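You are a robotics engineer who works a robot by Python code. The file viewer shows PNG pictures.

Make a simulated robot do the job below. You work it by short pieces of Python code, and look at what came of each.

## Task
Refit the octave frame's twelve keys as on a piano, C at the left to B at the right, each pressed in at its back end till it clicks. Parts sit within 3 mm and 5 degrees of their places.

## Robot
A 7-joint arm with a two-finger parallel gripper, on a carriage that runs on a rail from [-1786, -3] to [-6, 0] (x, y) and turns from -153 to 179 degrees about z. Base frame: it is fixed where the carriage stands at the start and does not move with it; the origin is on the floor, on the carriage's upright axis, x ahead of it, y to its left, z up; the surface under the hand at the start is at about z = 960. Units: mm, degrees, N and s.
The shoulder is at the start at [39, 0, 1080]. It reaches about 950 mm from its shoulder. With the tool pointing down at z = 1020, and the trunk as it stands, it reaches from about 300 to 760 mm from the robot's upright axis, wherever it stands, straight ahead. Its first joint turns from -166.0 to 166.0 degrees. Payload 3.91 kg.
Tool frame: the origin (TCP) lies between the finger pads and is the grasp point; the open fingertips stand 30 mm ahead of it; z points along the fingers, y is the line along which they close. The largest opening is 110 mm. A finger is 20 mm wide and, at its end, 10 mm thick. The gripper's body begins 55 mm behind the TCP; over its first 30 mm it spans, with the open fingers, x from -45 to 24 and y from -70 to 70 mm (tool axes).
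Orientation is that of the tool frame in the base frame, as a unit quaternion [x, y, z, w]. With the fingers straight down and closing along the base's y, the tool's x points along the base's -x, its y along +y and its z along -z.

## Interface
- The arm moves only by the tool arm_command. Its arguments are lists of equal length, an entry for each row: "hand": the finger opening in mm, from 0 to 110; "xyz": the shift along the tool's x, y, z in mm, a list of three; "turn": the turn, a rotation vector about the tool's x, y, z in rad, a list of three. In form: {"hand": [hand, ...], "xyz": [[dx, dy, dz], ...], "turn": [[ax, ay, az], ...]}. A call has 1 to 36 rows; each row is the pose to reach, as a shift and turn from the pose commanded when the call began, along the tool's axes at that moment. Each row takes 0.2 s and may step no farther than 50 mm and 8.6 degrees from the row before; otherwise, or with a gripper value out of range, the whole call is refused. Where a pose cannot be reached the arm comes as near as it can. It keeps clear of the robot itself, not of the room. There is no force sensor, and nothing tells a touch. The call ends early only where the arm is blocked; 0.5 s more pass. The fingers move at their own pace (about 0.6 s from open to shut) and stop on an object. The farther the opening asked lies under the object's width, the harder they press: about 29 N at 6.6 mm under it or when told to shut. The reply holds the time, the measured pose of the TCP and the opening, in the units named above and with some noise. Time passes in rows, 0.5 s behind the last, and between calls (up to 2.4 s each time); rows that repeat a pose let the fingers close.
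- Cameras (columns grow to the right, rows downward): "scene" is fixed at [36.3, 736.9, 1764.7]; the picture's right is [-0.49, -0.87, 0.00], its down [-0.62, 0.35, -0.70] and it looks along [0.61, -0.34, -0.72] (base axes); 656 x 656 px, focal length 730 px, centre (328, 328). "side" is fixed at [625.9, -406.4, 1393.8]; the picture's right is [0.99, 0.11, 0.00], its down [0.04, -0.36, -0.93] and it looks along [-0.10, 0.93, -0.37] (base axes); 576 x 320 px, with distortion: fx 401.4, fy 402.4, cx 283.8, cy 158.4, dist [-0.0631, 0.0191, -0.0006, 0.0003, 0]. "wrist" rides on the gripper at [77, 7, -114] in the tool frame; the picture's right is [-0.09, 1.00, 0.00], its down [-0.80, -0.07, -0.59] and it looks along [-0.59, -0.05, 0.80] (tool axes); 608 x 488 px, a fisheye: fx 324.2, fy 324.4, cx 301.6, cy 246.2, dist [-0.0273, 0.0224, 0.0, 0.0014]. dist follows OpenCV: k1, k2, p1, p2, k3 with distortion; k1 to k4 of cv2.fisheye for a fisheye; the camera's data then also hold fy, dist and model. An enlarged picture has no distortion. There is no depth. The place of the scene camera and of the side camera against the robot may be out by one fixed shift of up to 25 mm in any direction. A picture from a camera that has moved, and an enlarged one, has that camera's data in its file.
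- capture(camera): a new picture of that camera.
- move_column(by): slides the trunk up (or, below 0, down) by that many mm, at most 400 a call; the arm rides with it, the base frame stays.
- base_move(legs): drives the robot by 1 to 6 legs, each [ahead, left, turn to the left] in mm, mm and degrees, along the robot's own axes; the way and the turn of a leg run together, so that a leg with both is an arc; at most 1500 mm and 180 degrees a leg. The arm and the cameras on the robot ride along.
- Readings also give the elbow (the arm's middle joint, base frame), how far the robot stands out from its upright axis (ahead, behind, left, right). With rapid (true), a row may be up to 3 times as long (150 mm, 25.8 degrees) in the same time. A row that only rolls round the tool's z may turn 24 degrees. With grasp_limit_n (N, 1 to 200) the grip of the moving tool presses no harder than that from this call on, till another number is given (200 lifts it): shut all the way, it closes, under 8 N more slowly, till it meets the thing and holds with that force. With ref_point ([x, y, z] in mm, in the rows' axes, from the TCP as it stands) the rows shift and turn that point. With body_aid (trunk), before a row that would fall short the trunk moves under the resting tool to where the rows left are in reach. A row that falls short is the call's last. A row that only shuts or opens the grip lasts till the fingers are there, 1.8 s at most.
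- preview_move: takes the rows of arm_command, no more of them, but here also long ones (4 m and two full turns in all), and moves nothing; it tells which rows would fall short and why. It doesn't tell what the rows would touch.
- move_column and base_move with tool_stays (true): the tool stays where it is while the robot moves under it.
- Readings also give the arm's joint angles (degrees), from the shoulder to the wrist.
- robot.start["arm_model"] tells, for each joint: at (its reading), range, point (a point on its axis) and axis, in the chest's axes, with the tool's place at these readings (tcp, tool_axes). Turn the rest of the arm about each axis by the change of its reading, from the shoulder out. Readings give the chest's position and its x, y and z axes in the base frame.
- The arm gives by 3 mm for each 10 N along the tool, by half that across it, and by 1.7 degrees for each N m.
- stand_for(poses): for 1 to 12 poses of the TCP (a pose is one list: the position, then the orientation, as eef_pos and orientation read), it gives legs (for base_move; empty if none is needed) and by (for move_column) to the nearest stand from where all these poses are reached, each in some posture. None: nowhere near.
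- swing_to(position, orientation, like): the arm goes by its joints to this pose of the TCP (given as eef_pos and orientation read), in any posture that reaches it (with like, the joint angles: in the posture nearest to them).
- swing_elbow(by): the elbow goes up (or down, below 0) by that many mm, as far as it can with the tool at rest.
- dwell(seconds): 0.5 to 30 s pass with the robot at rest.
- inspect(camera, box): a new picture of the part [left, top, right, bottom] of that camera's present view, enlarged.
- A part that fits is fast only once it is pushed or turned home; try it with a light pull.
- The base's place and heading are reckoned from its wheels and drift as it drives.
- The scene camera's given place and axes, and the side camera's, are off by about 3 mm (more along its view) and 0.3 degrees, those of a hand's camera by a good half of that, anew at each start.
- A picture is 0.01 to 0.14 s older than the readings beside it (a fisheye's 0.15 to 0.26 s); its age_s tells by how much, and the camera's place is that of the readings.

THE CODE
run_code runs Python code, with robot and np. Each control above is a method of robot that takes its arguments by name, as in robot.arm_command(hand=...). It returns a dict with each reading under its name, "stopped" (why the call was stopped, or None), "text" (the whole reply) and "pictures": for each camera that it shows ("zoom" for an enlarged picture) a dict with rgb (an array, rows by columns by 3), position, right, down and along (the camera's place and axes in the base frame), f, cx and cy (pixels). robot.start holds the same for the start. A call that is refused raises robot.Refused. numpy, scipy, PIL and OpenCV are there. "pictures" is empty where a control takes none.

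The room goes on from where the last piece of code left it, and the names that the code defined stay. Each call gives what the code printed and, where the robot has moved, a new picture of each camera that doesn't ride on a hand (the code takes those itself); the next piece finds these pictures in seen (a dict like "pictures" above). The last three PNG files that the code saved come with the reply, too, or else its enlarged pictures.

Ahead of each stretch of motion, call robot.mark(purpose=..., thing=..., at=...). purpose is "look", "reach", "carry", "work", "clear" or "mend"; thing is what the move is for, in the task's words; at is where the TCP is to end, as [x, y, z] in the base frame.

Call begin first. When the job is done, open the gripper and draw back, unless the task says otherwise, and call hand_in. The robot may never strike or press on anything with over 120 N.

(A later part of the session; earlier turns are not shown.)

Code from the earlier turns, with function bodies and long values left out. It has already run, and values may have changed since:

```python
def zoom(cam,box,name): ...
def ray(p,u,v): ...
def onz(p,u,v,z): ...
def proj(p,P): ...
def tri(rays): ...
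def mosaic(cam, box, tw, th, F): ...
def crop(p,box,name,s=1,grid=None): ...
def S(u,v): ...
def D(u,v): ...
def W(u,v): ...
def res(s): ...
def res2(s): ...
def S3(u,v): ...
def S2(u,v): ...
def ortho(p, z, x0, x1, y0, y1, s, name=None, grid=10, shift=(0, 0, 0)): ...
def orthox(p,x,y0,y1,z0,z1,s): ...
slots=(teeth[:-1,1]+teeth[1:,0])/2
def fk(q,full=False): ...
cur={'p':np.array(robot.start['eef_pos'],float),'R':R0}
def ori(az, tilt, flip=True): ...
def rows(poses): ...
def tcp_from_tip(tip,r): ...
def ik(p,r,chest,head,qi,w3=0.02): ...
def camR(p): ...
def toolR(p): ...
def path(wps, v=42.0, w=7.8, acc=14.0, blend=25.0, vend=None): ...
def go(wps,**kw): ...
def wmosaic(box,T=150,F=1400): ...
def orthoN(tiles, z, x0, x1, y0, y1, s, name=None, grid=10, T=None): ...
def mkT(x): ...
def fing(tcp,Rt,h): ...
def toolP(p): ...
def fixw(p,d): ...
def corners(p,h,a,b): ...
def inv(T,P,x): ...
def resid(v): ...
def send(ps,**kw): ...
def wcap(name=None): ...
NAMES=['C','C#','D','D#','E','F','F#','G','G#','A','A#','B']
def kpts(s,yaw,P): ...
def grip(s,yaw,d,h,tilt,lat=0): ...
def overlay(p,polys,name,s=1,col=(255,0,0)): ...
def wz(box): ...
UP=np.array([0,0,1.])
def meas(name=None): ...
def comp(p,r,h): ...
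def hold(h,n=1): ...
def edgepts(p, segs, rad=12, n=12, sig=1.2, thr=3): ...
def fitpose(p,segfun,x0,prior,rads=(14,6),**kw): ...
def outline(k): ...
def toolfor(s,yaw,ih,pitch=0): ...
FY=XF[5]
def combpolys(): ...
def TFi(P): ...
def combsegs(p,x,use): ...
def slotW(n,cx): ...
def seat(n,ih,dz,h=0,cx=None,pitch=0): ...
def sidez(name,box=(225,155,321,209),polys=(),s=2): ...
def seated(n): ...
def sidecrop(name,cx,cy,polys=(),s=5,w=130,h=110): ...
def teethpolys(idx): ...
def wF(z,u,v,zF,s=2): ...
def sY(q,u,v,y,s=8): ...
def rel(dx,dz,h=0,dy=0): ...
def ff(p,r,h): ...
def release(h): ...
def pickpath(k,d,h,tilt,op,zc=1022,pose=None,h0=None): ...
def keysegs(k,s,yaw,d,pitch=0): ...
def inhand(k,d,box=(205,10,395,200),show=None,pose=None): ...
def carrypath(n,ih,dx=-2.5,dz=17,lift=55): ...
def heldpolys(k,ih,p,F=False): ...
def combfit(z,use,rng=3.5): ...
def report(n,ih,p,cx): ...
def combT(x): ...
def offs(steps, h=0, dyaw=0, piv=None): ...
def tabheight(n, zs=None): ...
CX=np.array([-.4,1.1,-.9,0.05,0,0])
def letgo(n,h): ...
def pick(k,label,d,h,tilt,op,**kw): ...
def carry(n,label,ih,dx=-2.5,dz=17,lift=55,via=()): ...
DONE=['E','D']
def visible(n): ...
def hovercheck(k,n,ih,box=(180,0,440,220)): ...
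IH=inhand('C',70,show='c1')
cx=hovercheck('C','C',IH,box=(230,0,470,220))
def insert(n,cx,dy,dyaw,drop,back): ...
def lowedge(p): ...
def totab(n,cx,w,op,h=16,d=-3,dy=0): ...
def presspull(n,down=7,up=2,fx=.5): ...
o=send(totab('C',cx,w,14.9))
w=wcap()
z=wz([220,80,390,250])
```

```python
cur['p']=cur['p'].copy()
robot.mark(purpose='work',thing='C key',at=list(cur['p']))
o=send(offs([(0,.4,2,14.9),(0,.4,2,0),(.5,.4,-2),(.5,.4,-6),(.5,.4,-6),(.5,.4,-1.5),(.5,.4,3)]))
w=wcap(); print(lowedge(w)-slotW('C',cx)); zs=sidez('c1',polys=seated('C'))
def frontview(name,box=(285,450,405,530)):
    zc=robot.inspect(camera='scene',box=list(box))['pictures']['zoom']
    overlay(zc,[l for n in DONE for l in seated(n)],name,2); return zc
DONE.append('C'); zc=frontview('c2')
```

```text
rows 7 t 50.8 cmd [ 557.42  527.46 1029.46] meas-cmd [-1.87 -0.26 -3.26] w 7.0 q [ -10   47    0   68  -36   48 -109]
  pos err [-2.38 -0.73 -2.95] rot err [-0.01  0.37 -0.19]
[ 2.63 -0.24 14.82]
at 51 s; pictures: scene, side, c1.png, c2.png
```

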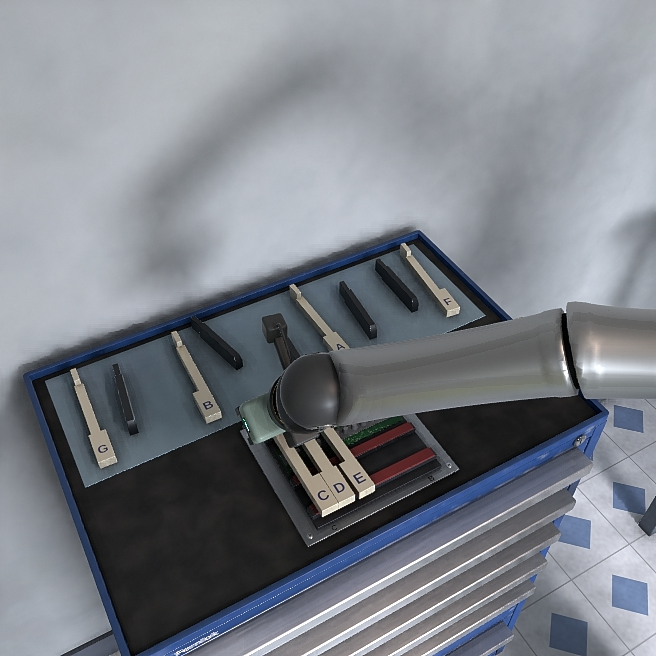

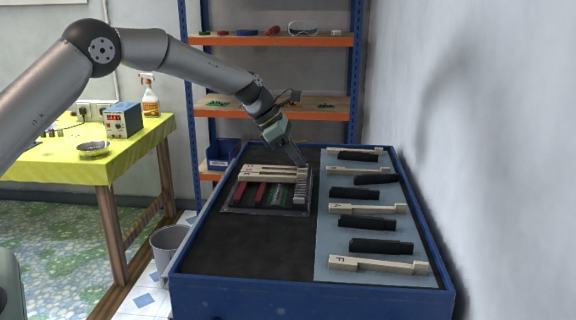

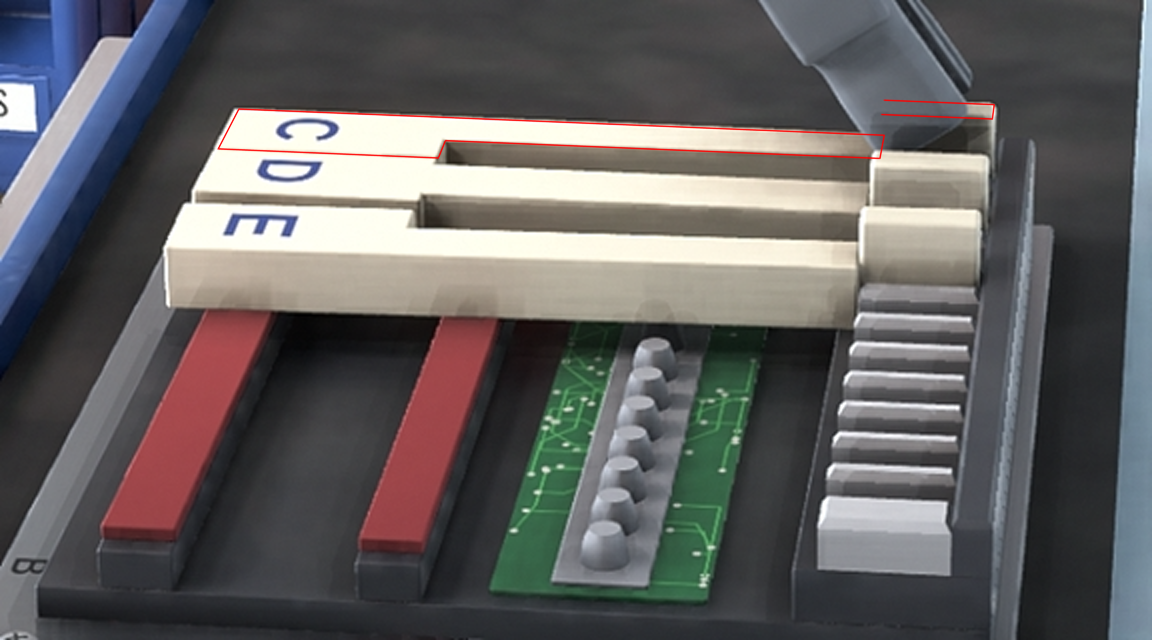

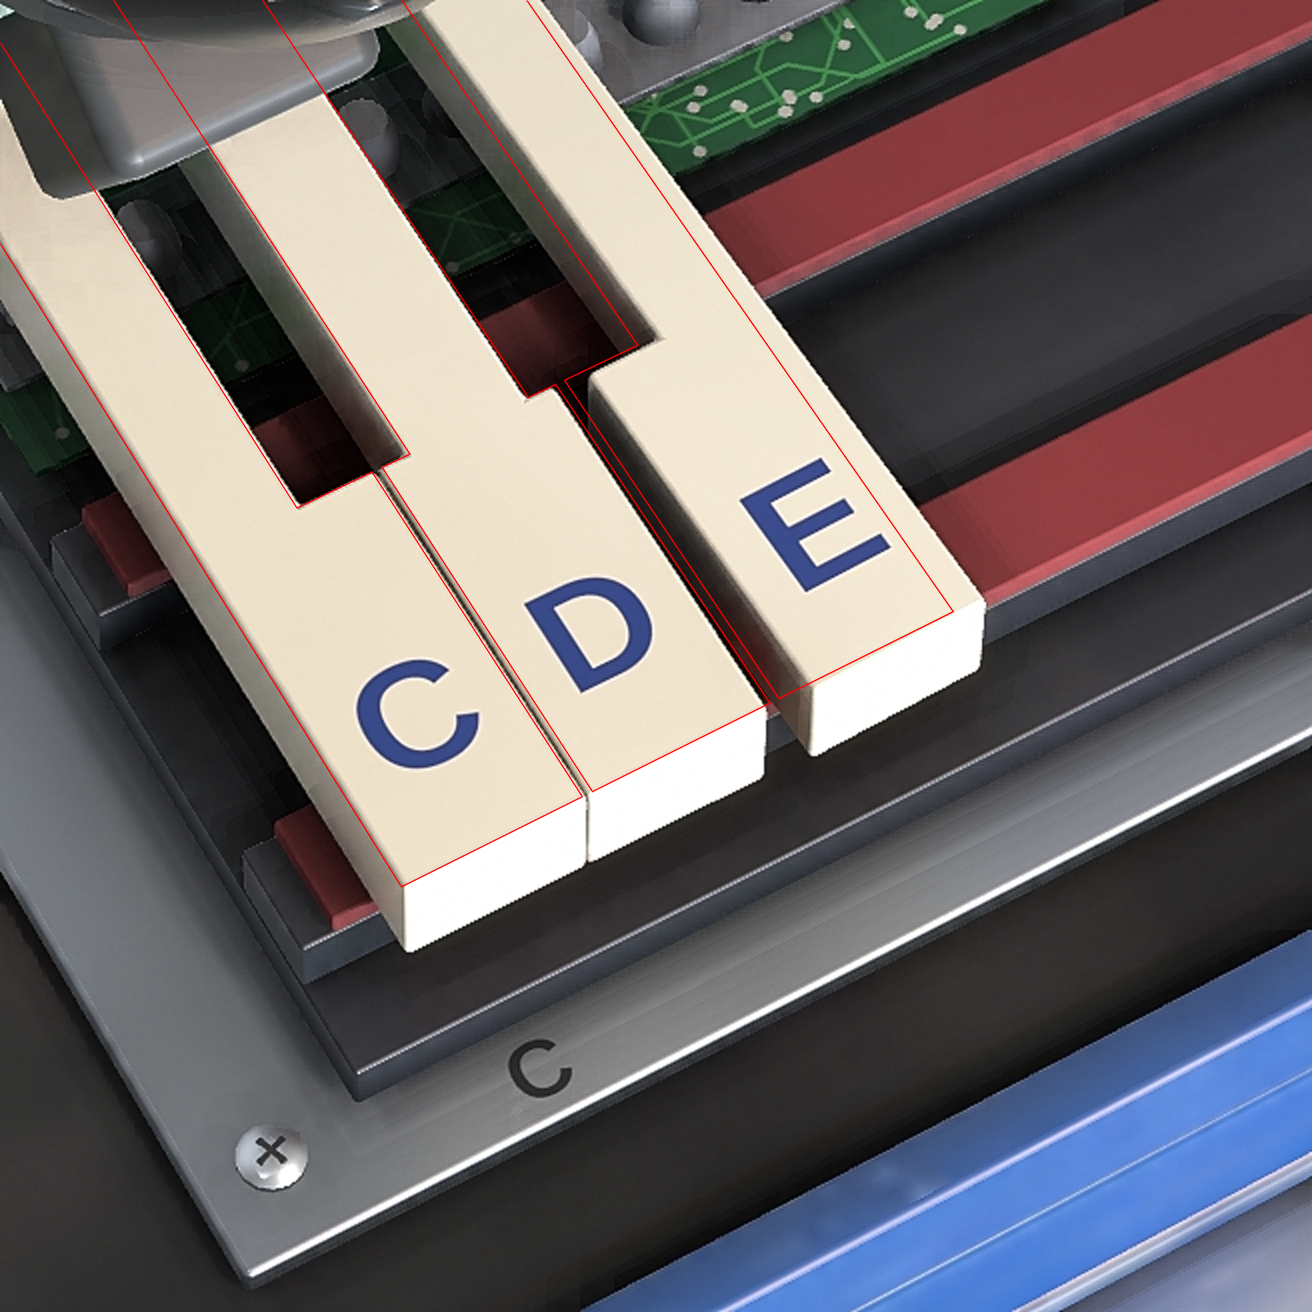

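```python
letgo('C',15)
dy=slots[4]-slots[0]
p0=cur['p'].copy(); tgt=p0+[0,dy,.5]
robot.mark(purpose='mend',thing='E key',at=list(tgt))
ps=path([(p0+UP*20,cur['R'],15),(tgt+UP*20,cur['R'],15),(tgt,cur['R'],15)],blend=9,acc=12,vend=5)
ps+=[(tgt,cur['R'],0),(tgt+UP*2.5,cur['R'],0)]
o=send(ps); w=wcap(); print(lowedge(w)-slotW('E',cx))
zs=sidez('c1',polys=seated('E')); zc=frontview('c2')
```

```text
rows 1 t 51.5 cmd [ 557.42  527.46 1027.46] meas-cmd [-0.67 -0.06 -0.06] w 14.8 q [ -10   47   -1   68  -36   48 -109]
rows 9 t 54.1 cmd [ 557.42  470.96 1030.46] meas-cmd [-0.27 -1.96 -2.36] w 6.7 q [  -8   40   -2   80  -38   41 -108]
  pos err [-1.57 -1.   -2.07] rot err [-0.29 -0.14 -0.08]
[ 3.44 -0.65 16.51]
at 54 s; pictures: scene, side, c1.png, c2.png
```

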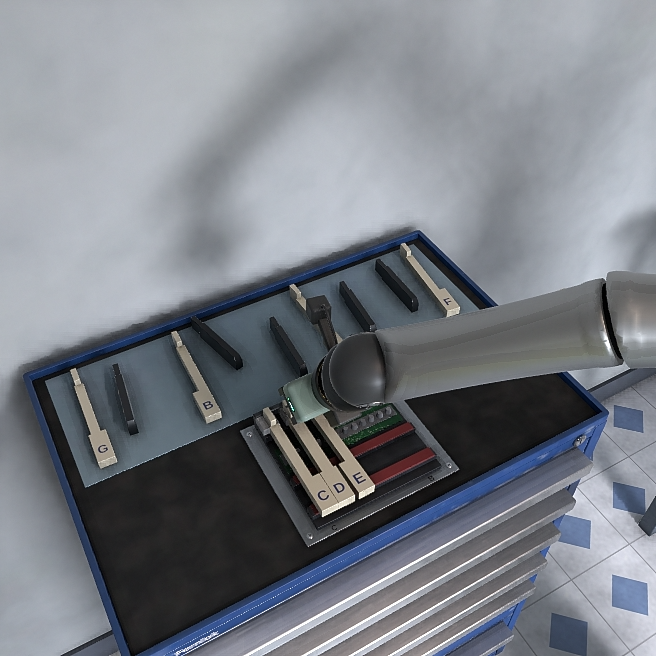

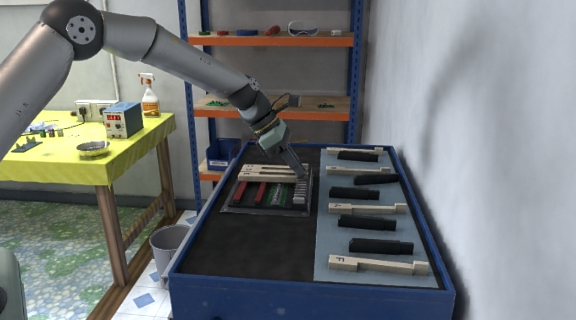

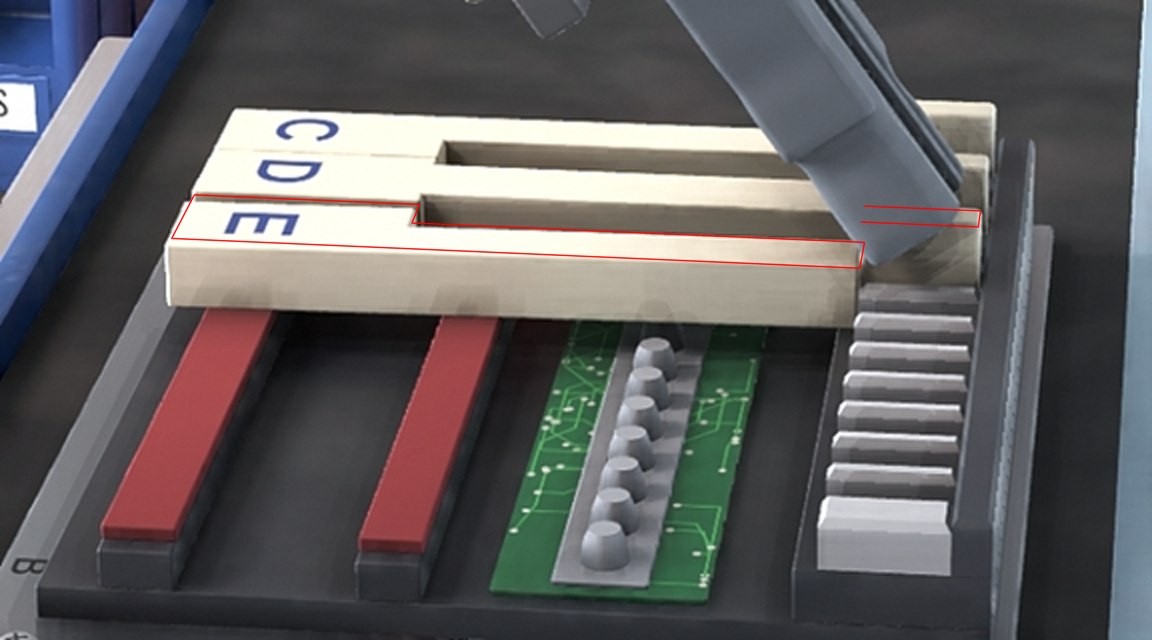

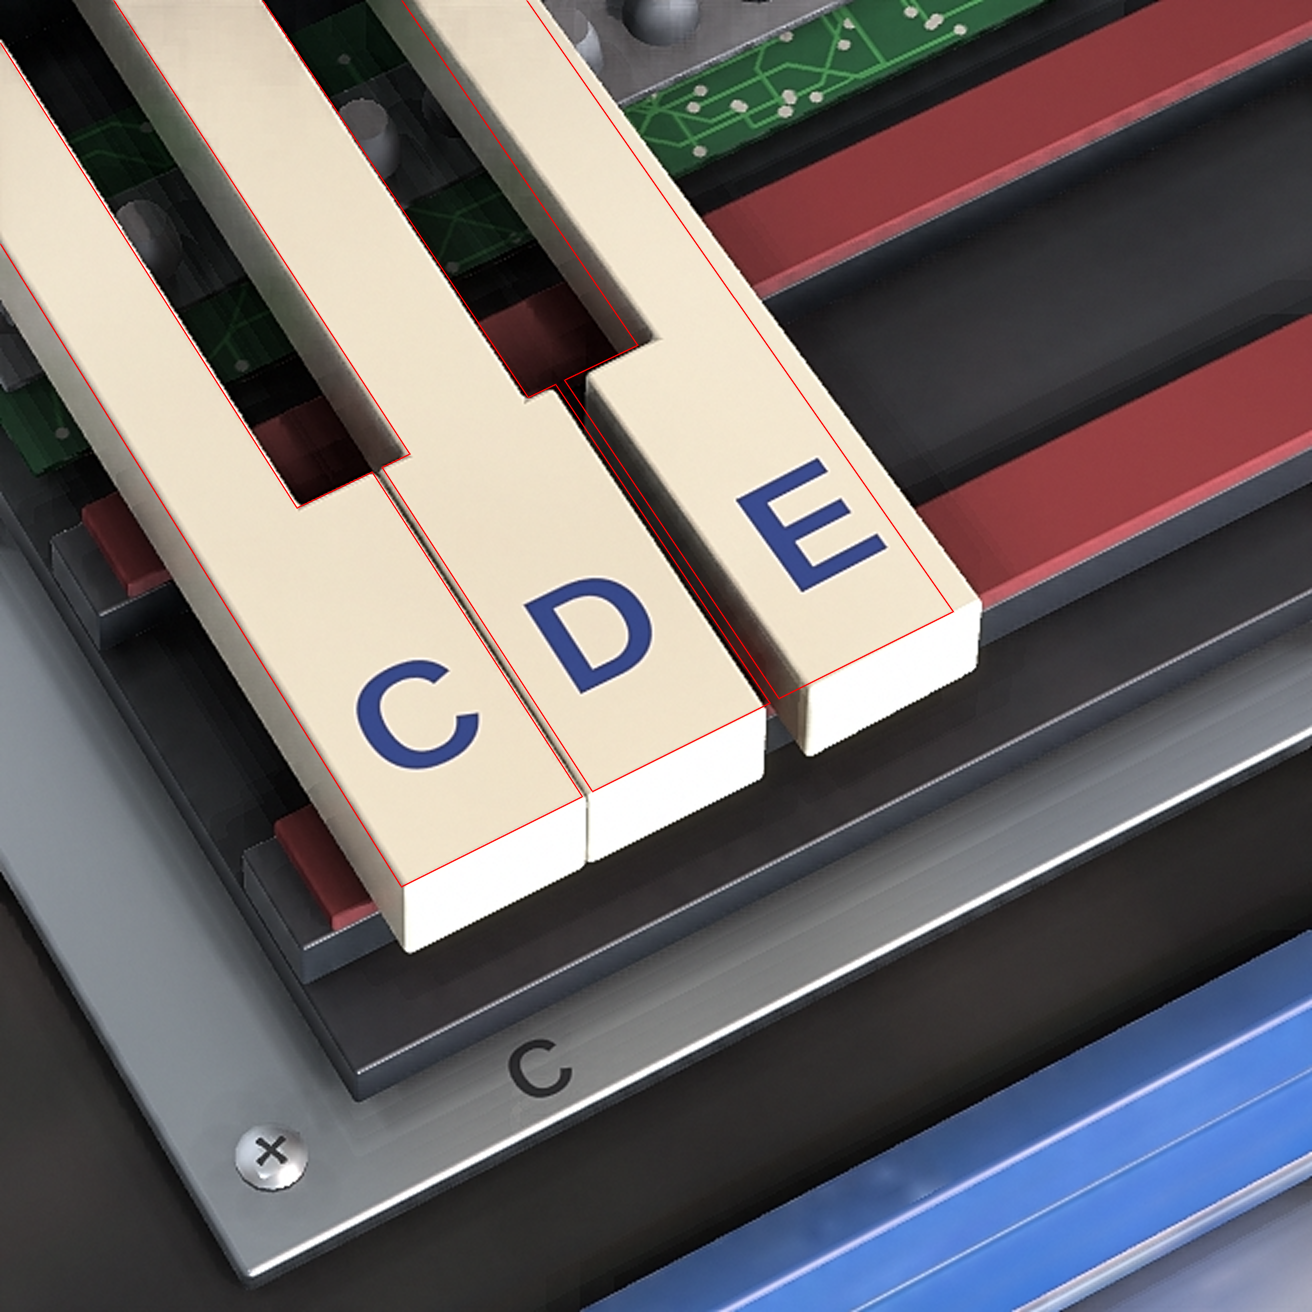

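```python
letgo('E',15)
r35=cur['R']; sE=slotW('E',cx)
def bylow(le,r): return np.array(le,float)-r.apply([-10,0,30])
face=sE[1]-6.4-0.3
a=bylow([sE[0]-133,face-21,sE[2]+5],r35); b=bylow([sE[0]-133,face-12,sE[2]+5],r35)
robot.mark(purpose='mend',thing='E key',at=list(b))
ps=path([(cur['p']+UP*20,r35,15),(a+UP*28,r35,0),(a,r35,0)],blend=14,vend=6)+[(a+[0,4,0],r35,0),(a+[0,7,0],r35,0),(b,r35,0)]
o=send(ps); w=wcap(); print(lowedge(w)-sE)
zs=sidez('c1',polys=seated('E')); zc=frontview('c2')
```

```text
rows 1 t 54.8 cmd [ 557.42  470.96 1028.46] meas-cmd [-0.87  1.14  0.24] w 14.7 q [  -8   40   -2   80  -38   41 -108]
rows 12 t 57.5 cmd [ 419.48  451.74 1016.91] meas-cmd [-0.13 -0.24  0.69] w 0.0 q [-21  28  -6 104 -48  37 -87]
  pos err [ 0.56 -1.67  0.1 ] rot err [-0.21 -0.35  0.07]
[-132.25  -20.46    5.16]
at 57 s; pictures: scene, side, c1.png, c2.png
```

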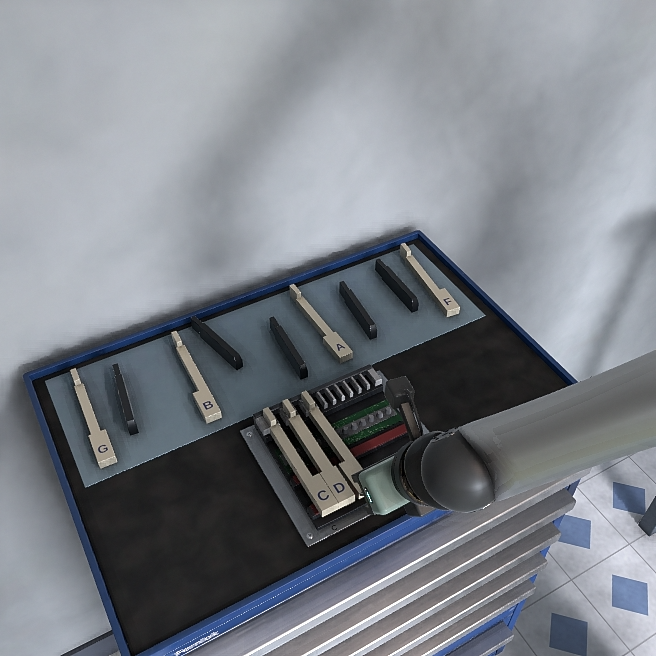

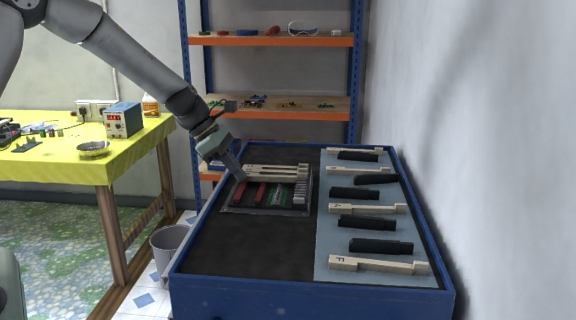

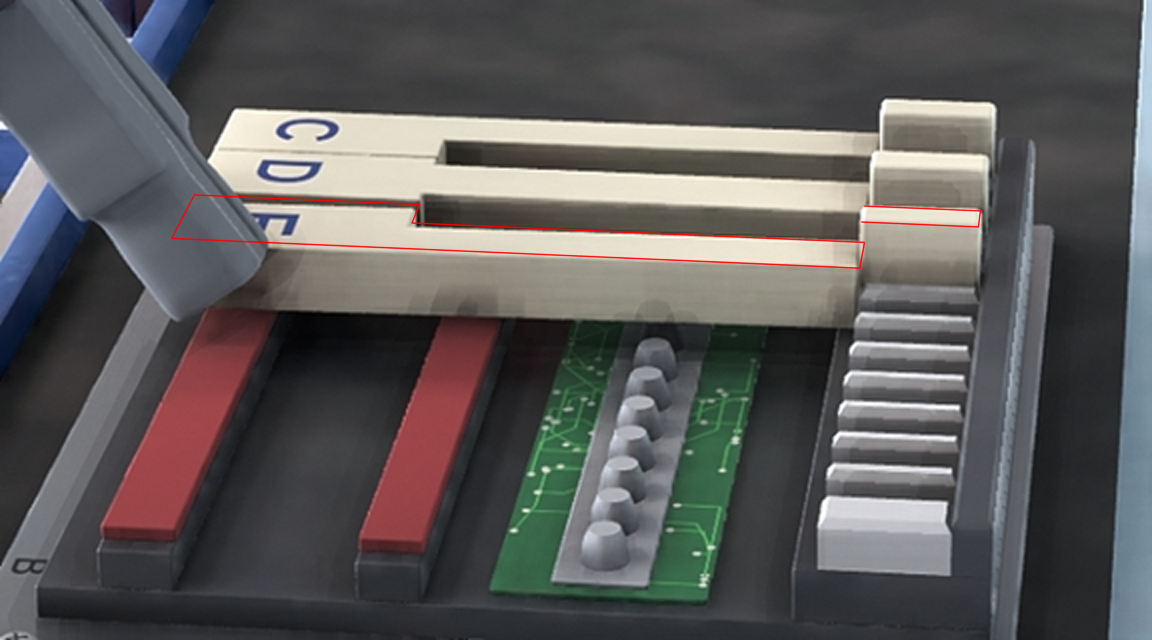

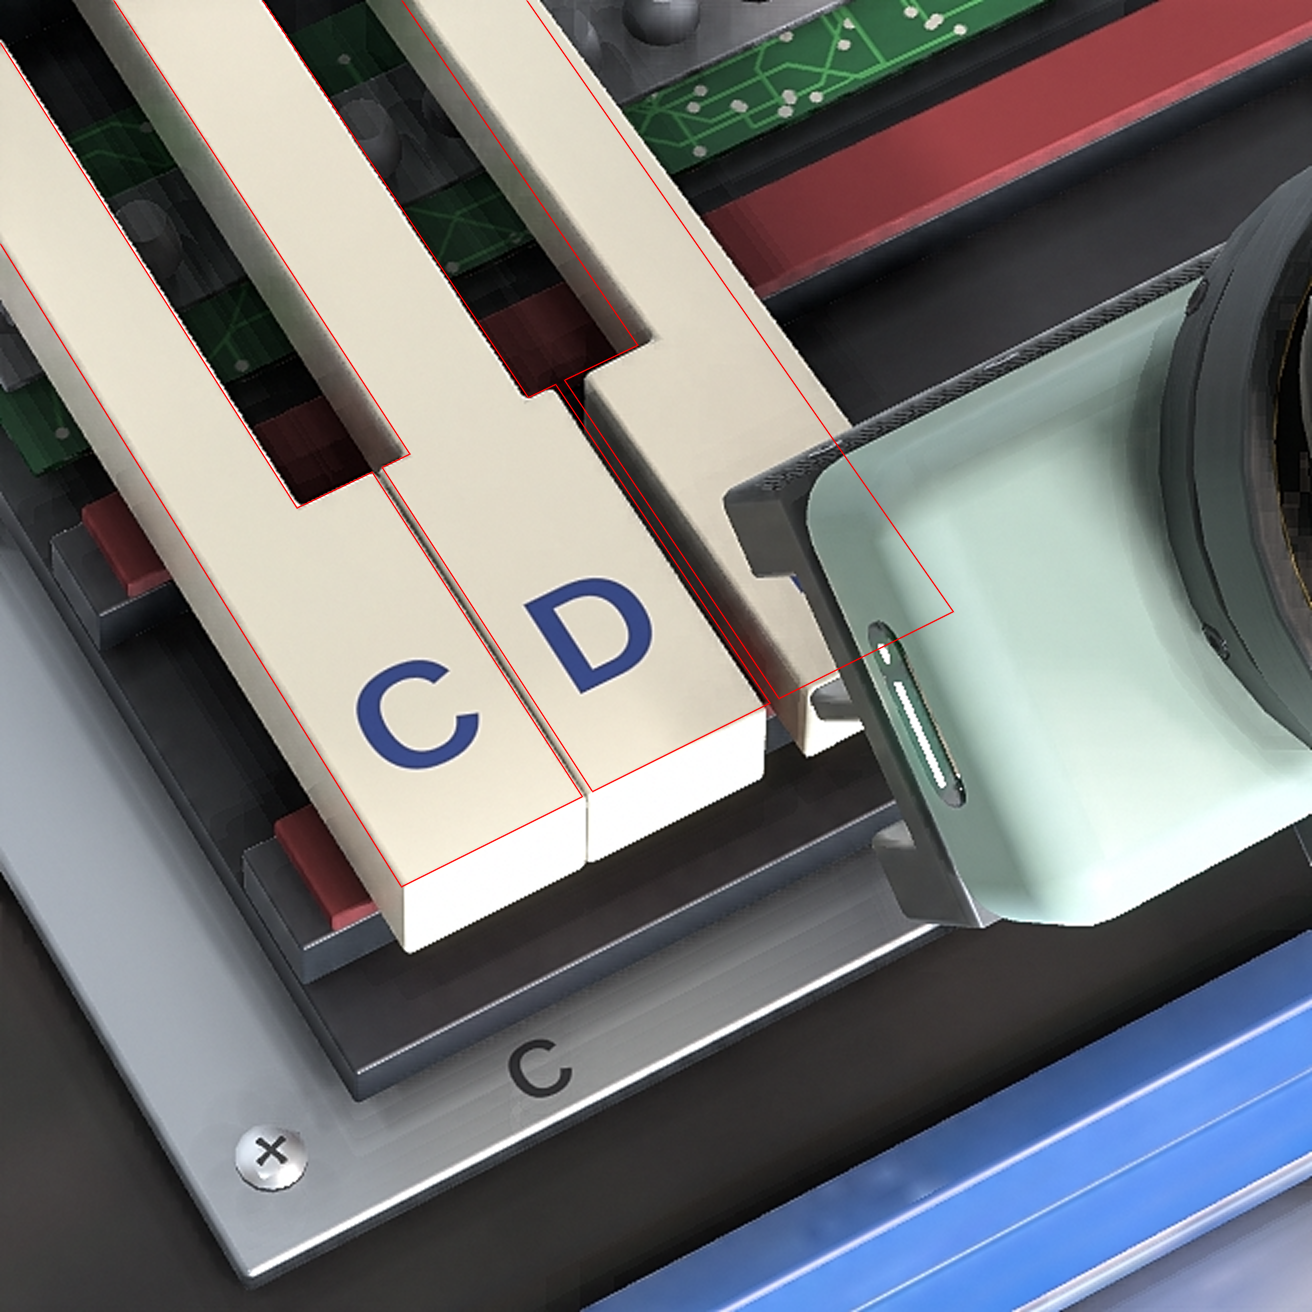

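```python
o=send(offs([(0,2,0),(0,3.6,0)])); w=wcap(); print(lowedge(w)-sE)
zc=frontview('c2')
```

```text
rows 2 t 58.2 cmd [ 419.48  455.34 1016.91] meas-cmd [ 0.87 -3.54  0.09] w 0.0 q [-21  28  -5 104 -47  38 -87]
  pos err [-1.5  -4.05  1.07] rot err [-0.36  0.11 -0.35]
[-134.55  -19.4     6.05]
at 58 s; pictures: scene, side, c2.png
```

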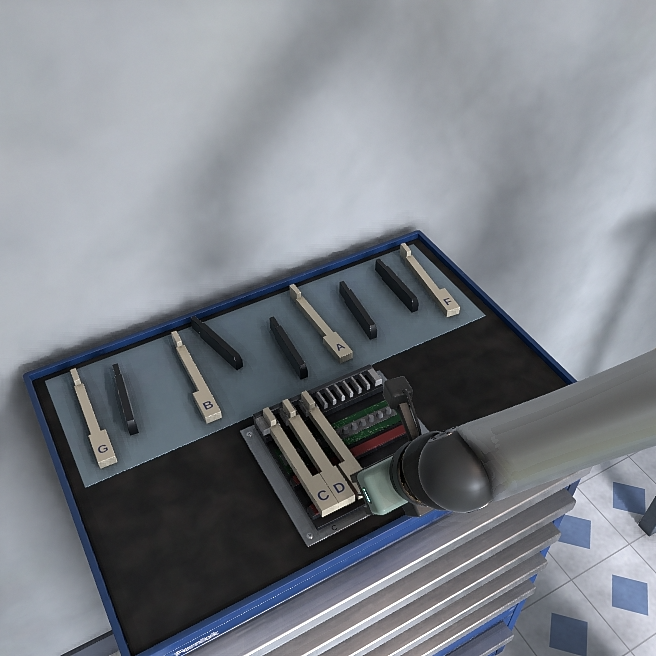

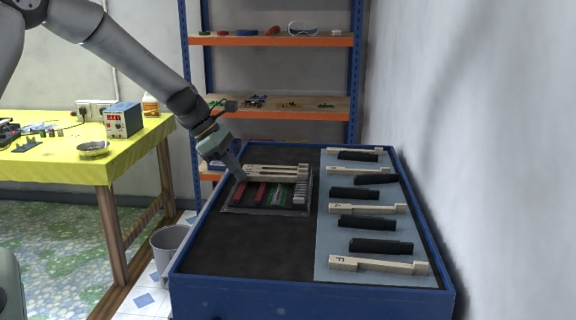

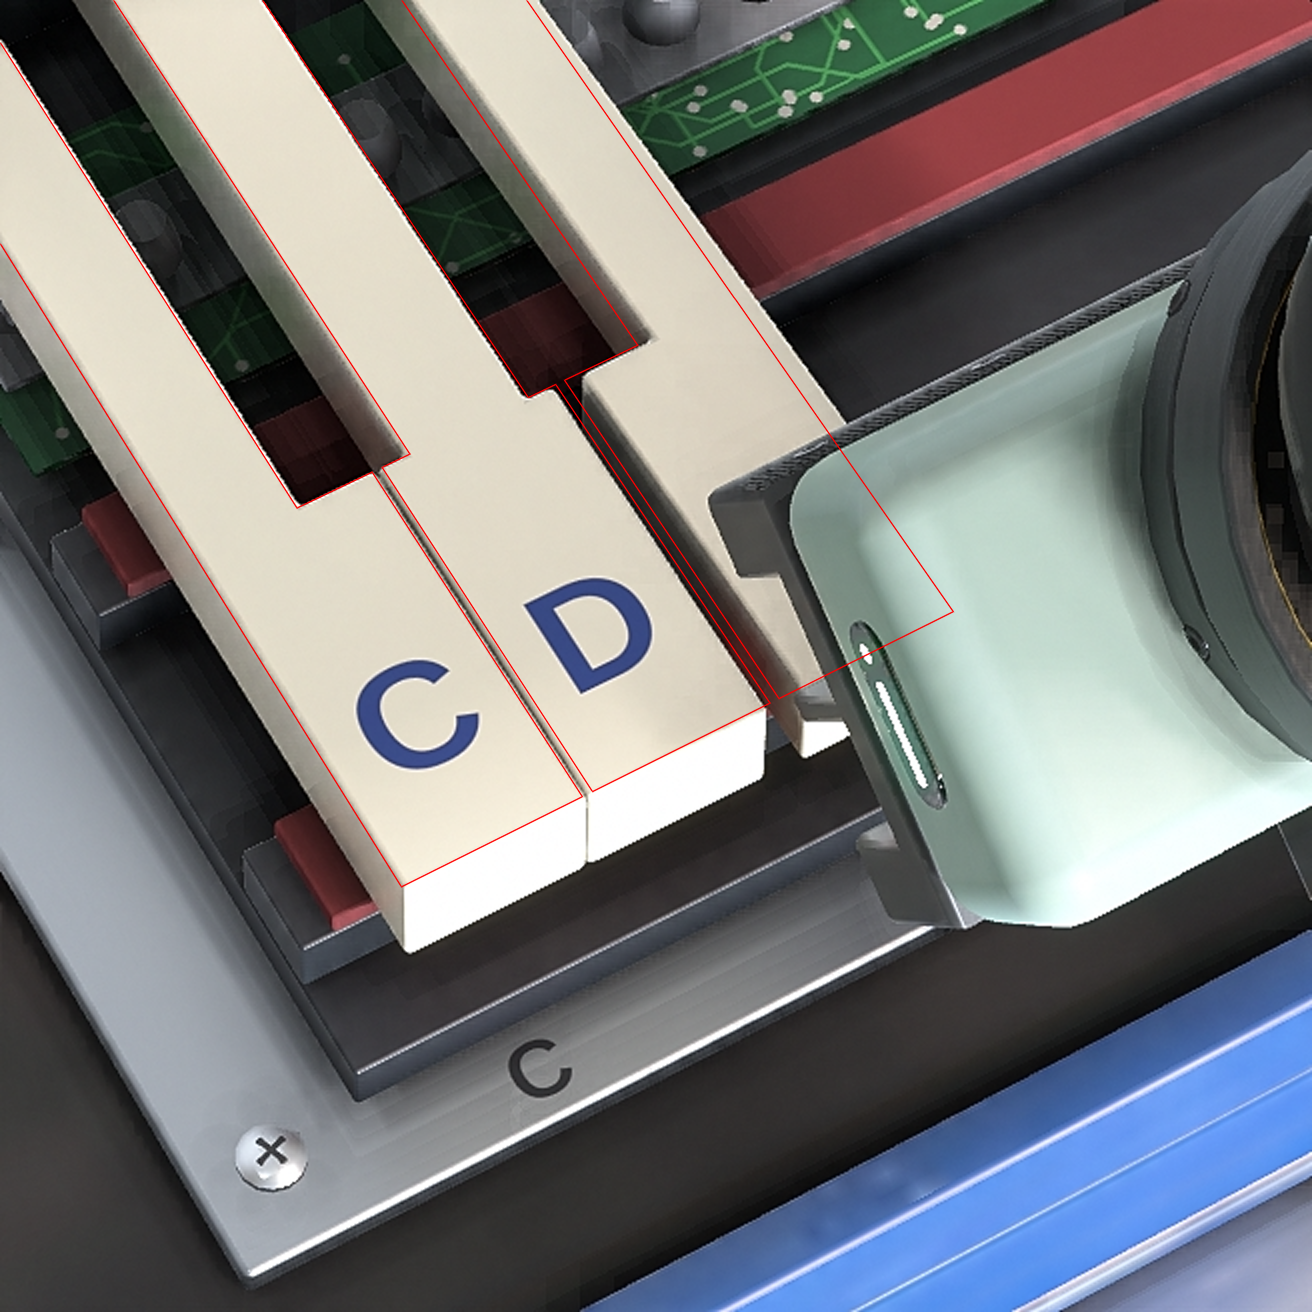

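```python
tgtE=bylow(sE+[3,0.5,14.5],r35)-[-1.3,0,0]
robot.mark(purpose='mend',thing='E key',at=list(tgtE))
p0=cur['p'].copy()
ps=[(p0+[0,-7,0],r35,0)]; 
o=send(ps+[(p0+[0,-9,12],r35,3)]+[(p0+[12,-6,30],r35,9),(p0+[45,3,34],r35,15),(p0+[85,11,34],r35,15),(tgtE+[-18,0,21],r35,15),(tgtE+[-3,0,14],r35,15),(tgtE+[0,0,5],r35,15),(tgtE,r35,15)])
w=wcap(); print(lowedge(w)-sE)
zc=frontview('c2'); zs=sidez('c1',polys=seated('E'))
```

```text
rows 9 t 60.3 cmd [ 556.78  470.94 1026.41] meas-cmd [-0.13  0.76  0.99] w 15.6 q [  -8   40   -2   80  -38   41 -108]
  pos err [-0.58  0.76  0.8 ] rot err [-0.15 -0.08 -0.09]
[ 3.76  1.16 15.31]
at 60 s; pictures: scene, side, c2.png, c1.png
```

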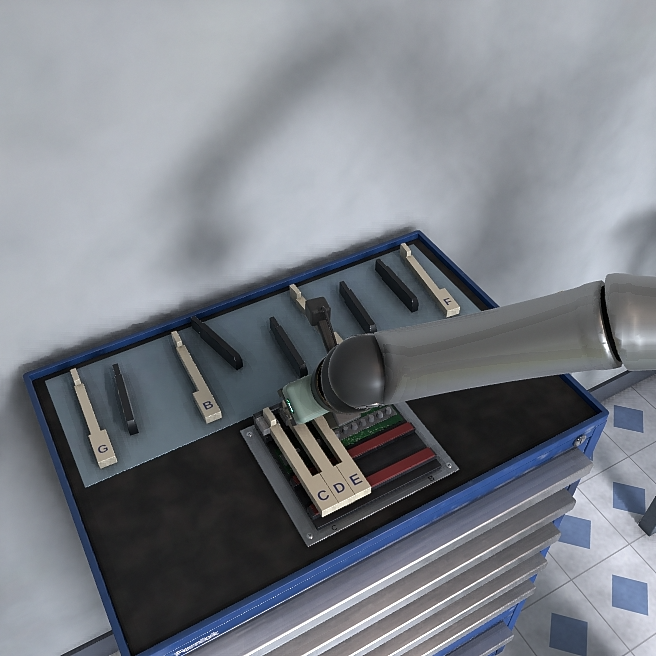

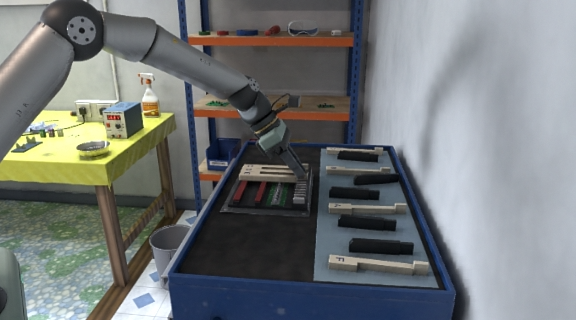

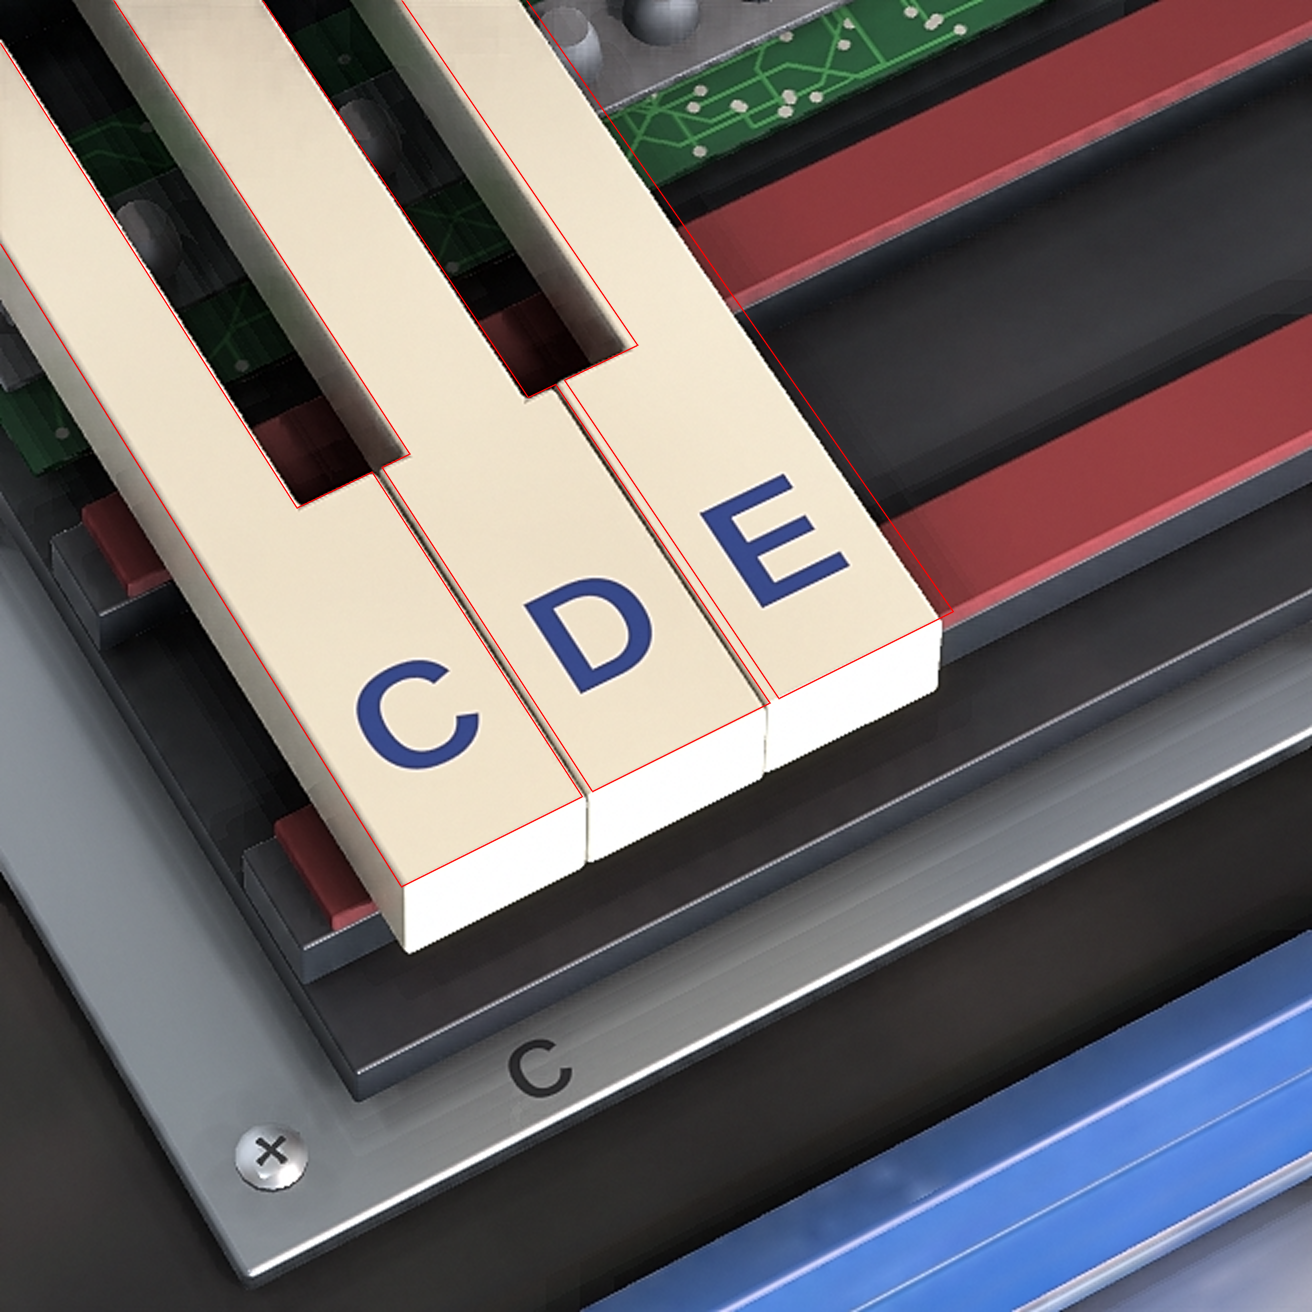

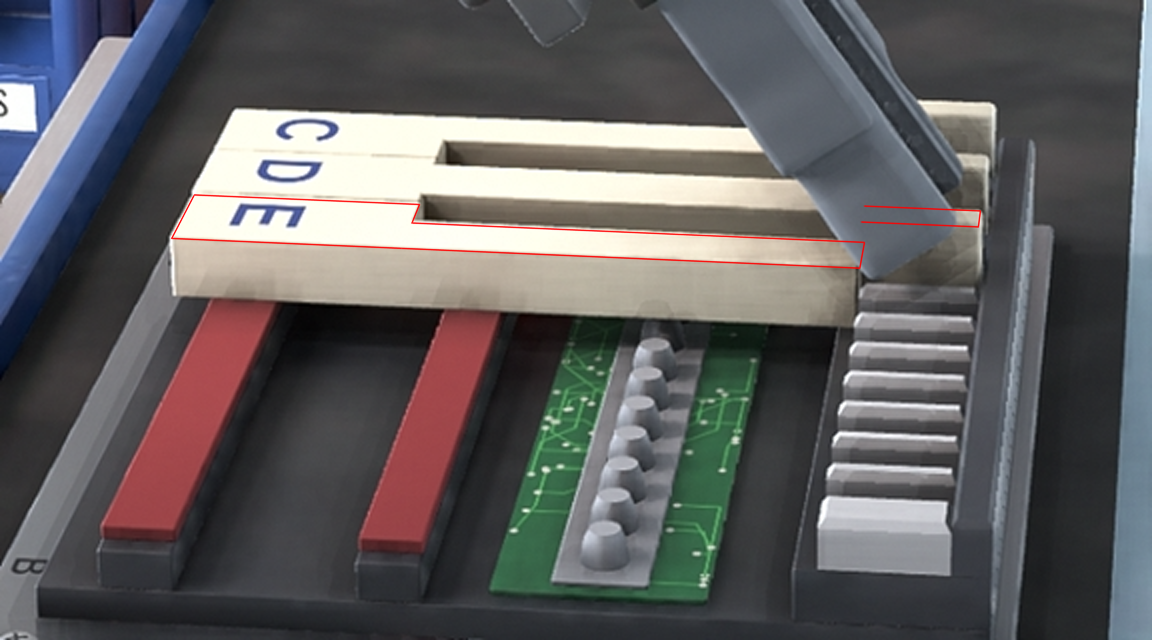

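```python
z=wz([220,80,390,250]); overlay(z,[],'c3',1)
o=send(offs([(0,-1.2,0,15),(0,-1.2,0,0),(0,-1.2,2),(0,-1.2,4)])); w=wcap(); print(lowedge(w)-sE)
zc=frontview('c2'); zs=sidez('c1',polys=seated('E'))
```

```text
rows 4 t 61.5 cmd [ 556.78  469.74 1030.41] meas-cmd [ 0.07  0.96 -2.81] w 6.9 q [  -8   40   -2   80  -38   41 -108]
  pos err [-0.51 -0.13 -2.63] rot err [-0.35  0.15 -0.17]
[ 3.71 -1.05 15.84]
at 62 s; pictures: scene, side, c3.png, c2.png, c1.png
```

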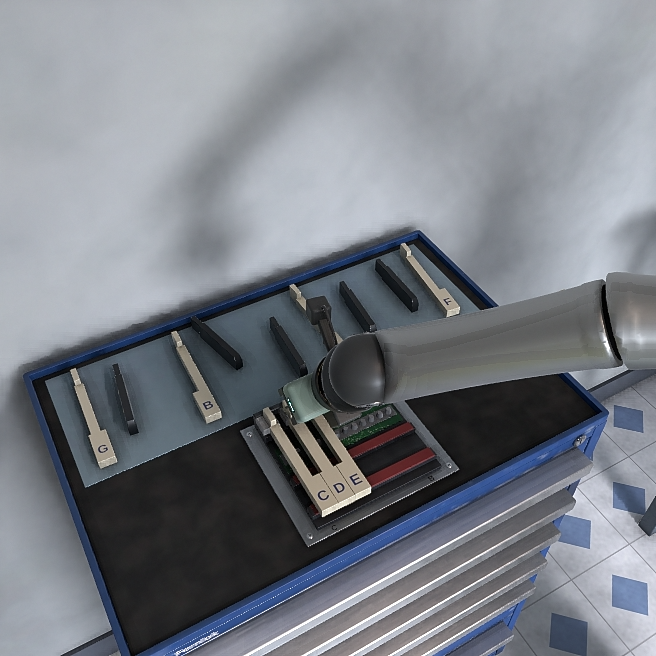

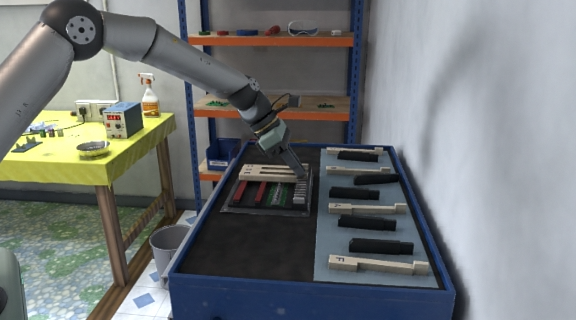

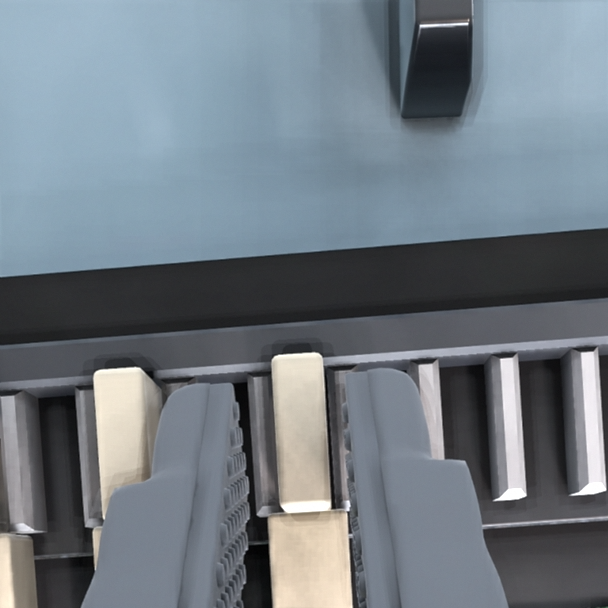

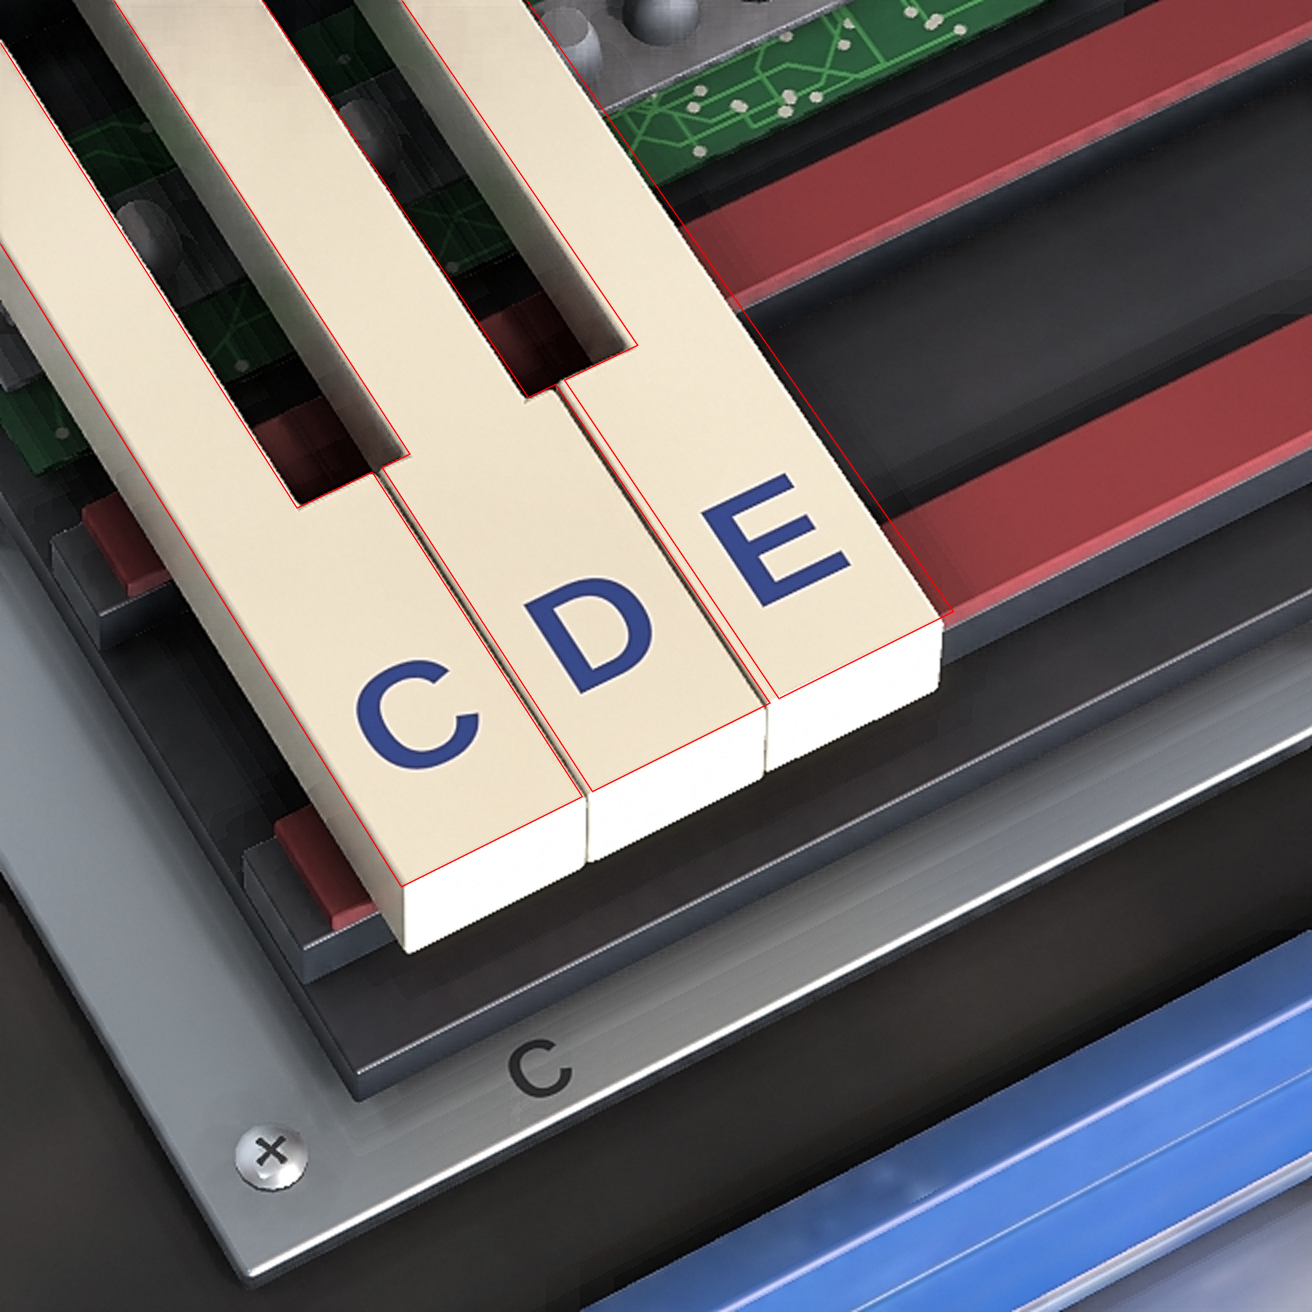

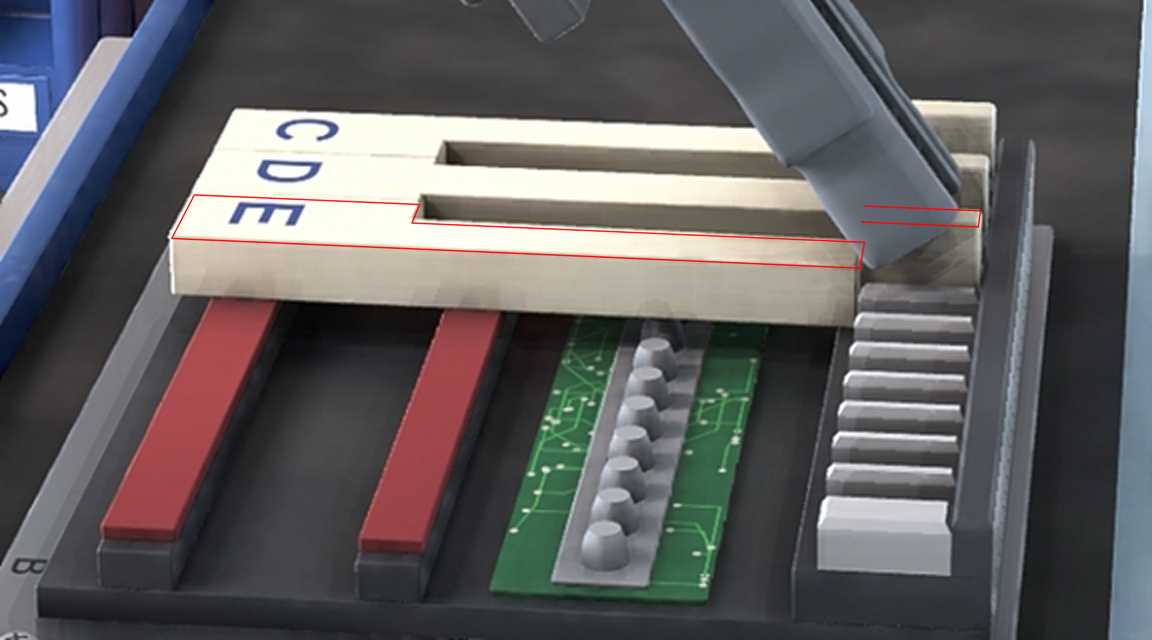

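```python
letgo('E',15)
o=pick('F','F key',76.7,6.5,8,24,zc=1018)
IH=inhand('F',76.7,box=(205,0,395,190),show='c1')
zs=sidez('c2',box=(325,225,435,287),s=2)
```

```text
rows 1 t 62.3 cmd [ 556.78  469.74 1028.41] meas-cmd [0.17 0.06 0.09] w 15.0 q [  -8   40   -2   80  -38   41 -108]
rows 16 t 66.2 cmd [709.08 178.28 999.22] meas-cmd [-0.43  0.02 -0.22] w 11.9 q [  33   51   12   60  -14   62 -154]
  key shift, yaw vs tool [ 0.06 -0.57 -0.19] 60 res 0.28 low edge in key frame [-76.09  -0.11   6.7 ]
at 66 s; pictures: scene, side, c1.png, c2.png
```

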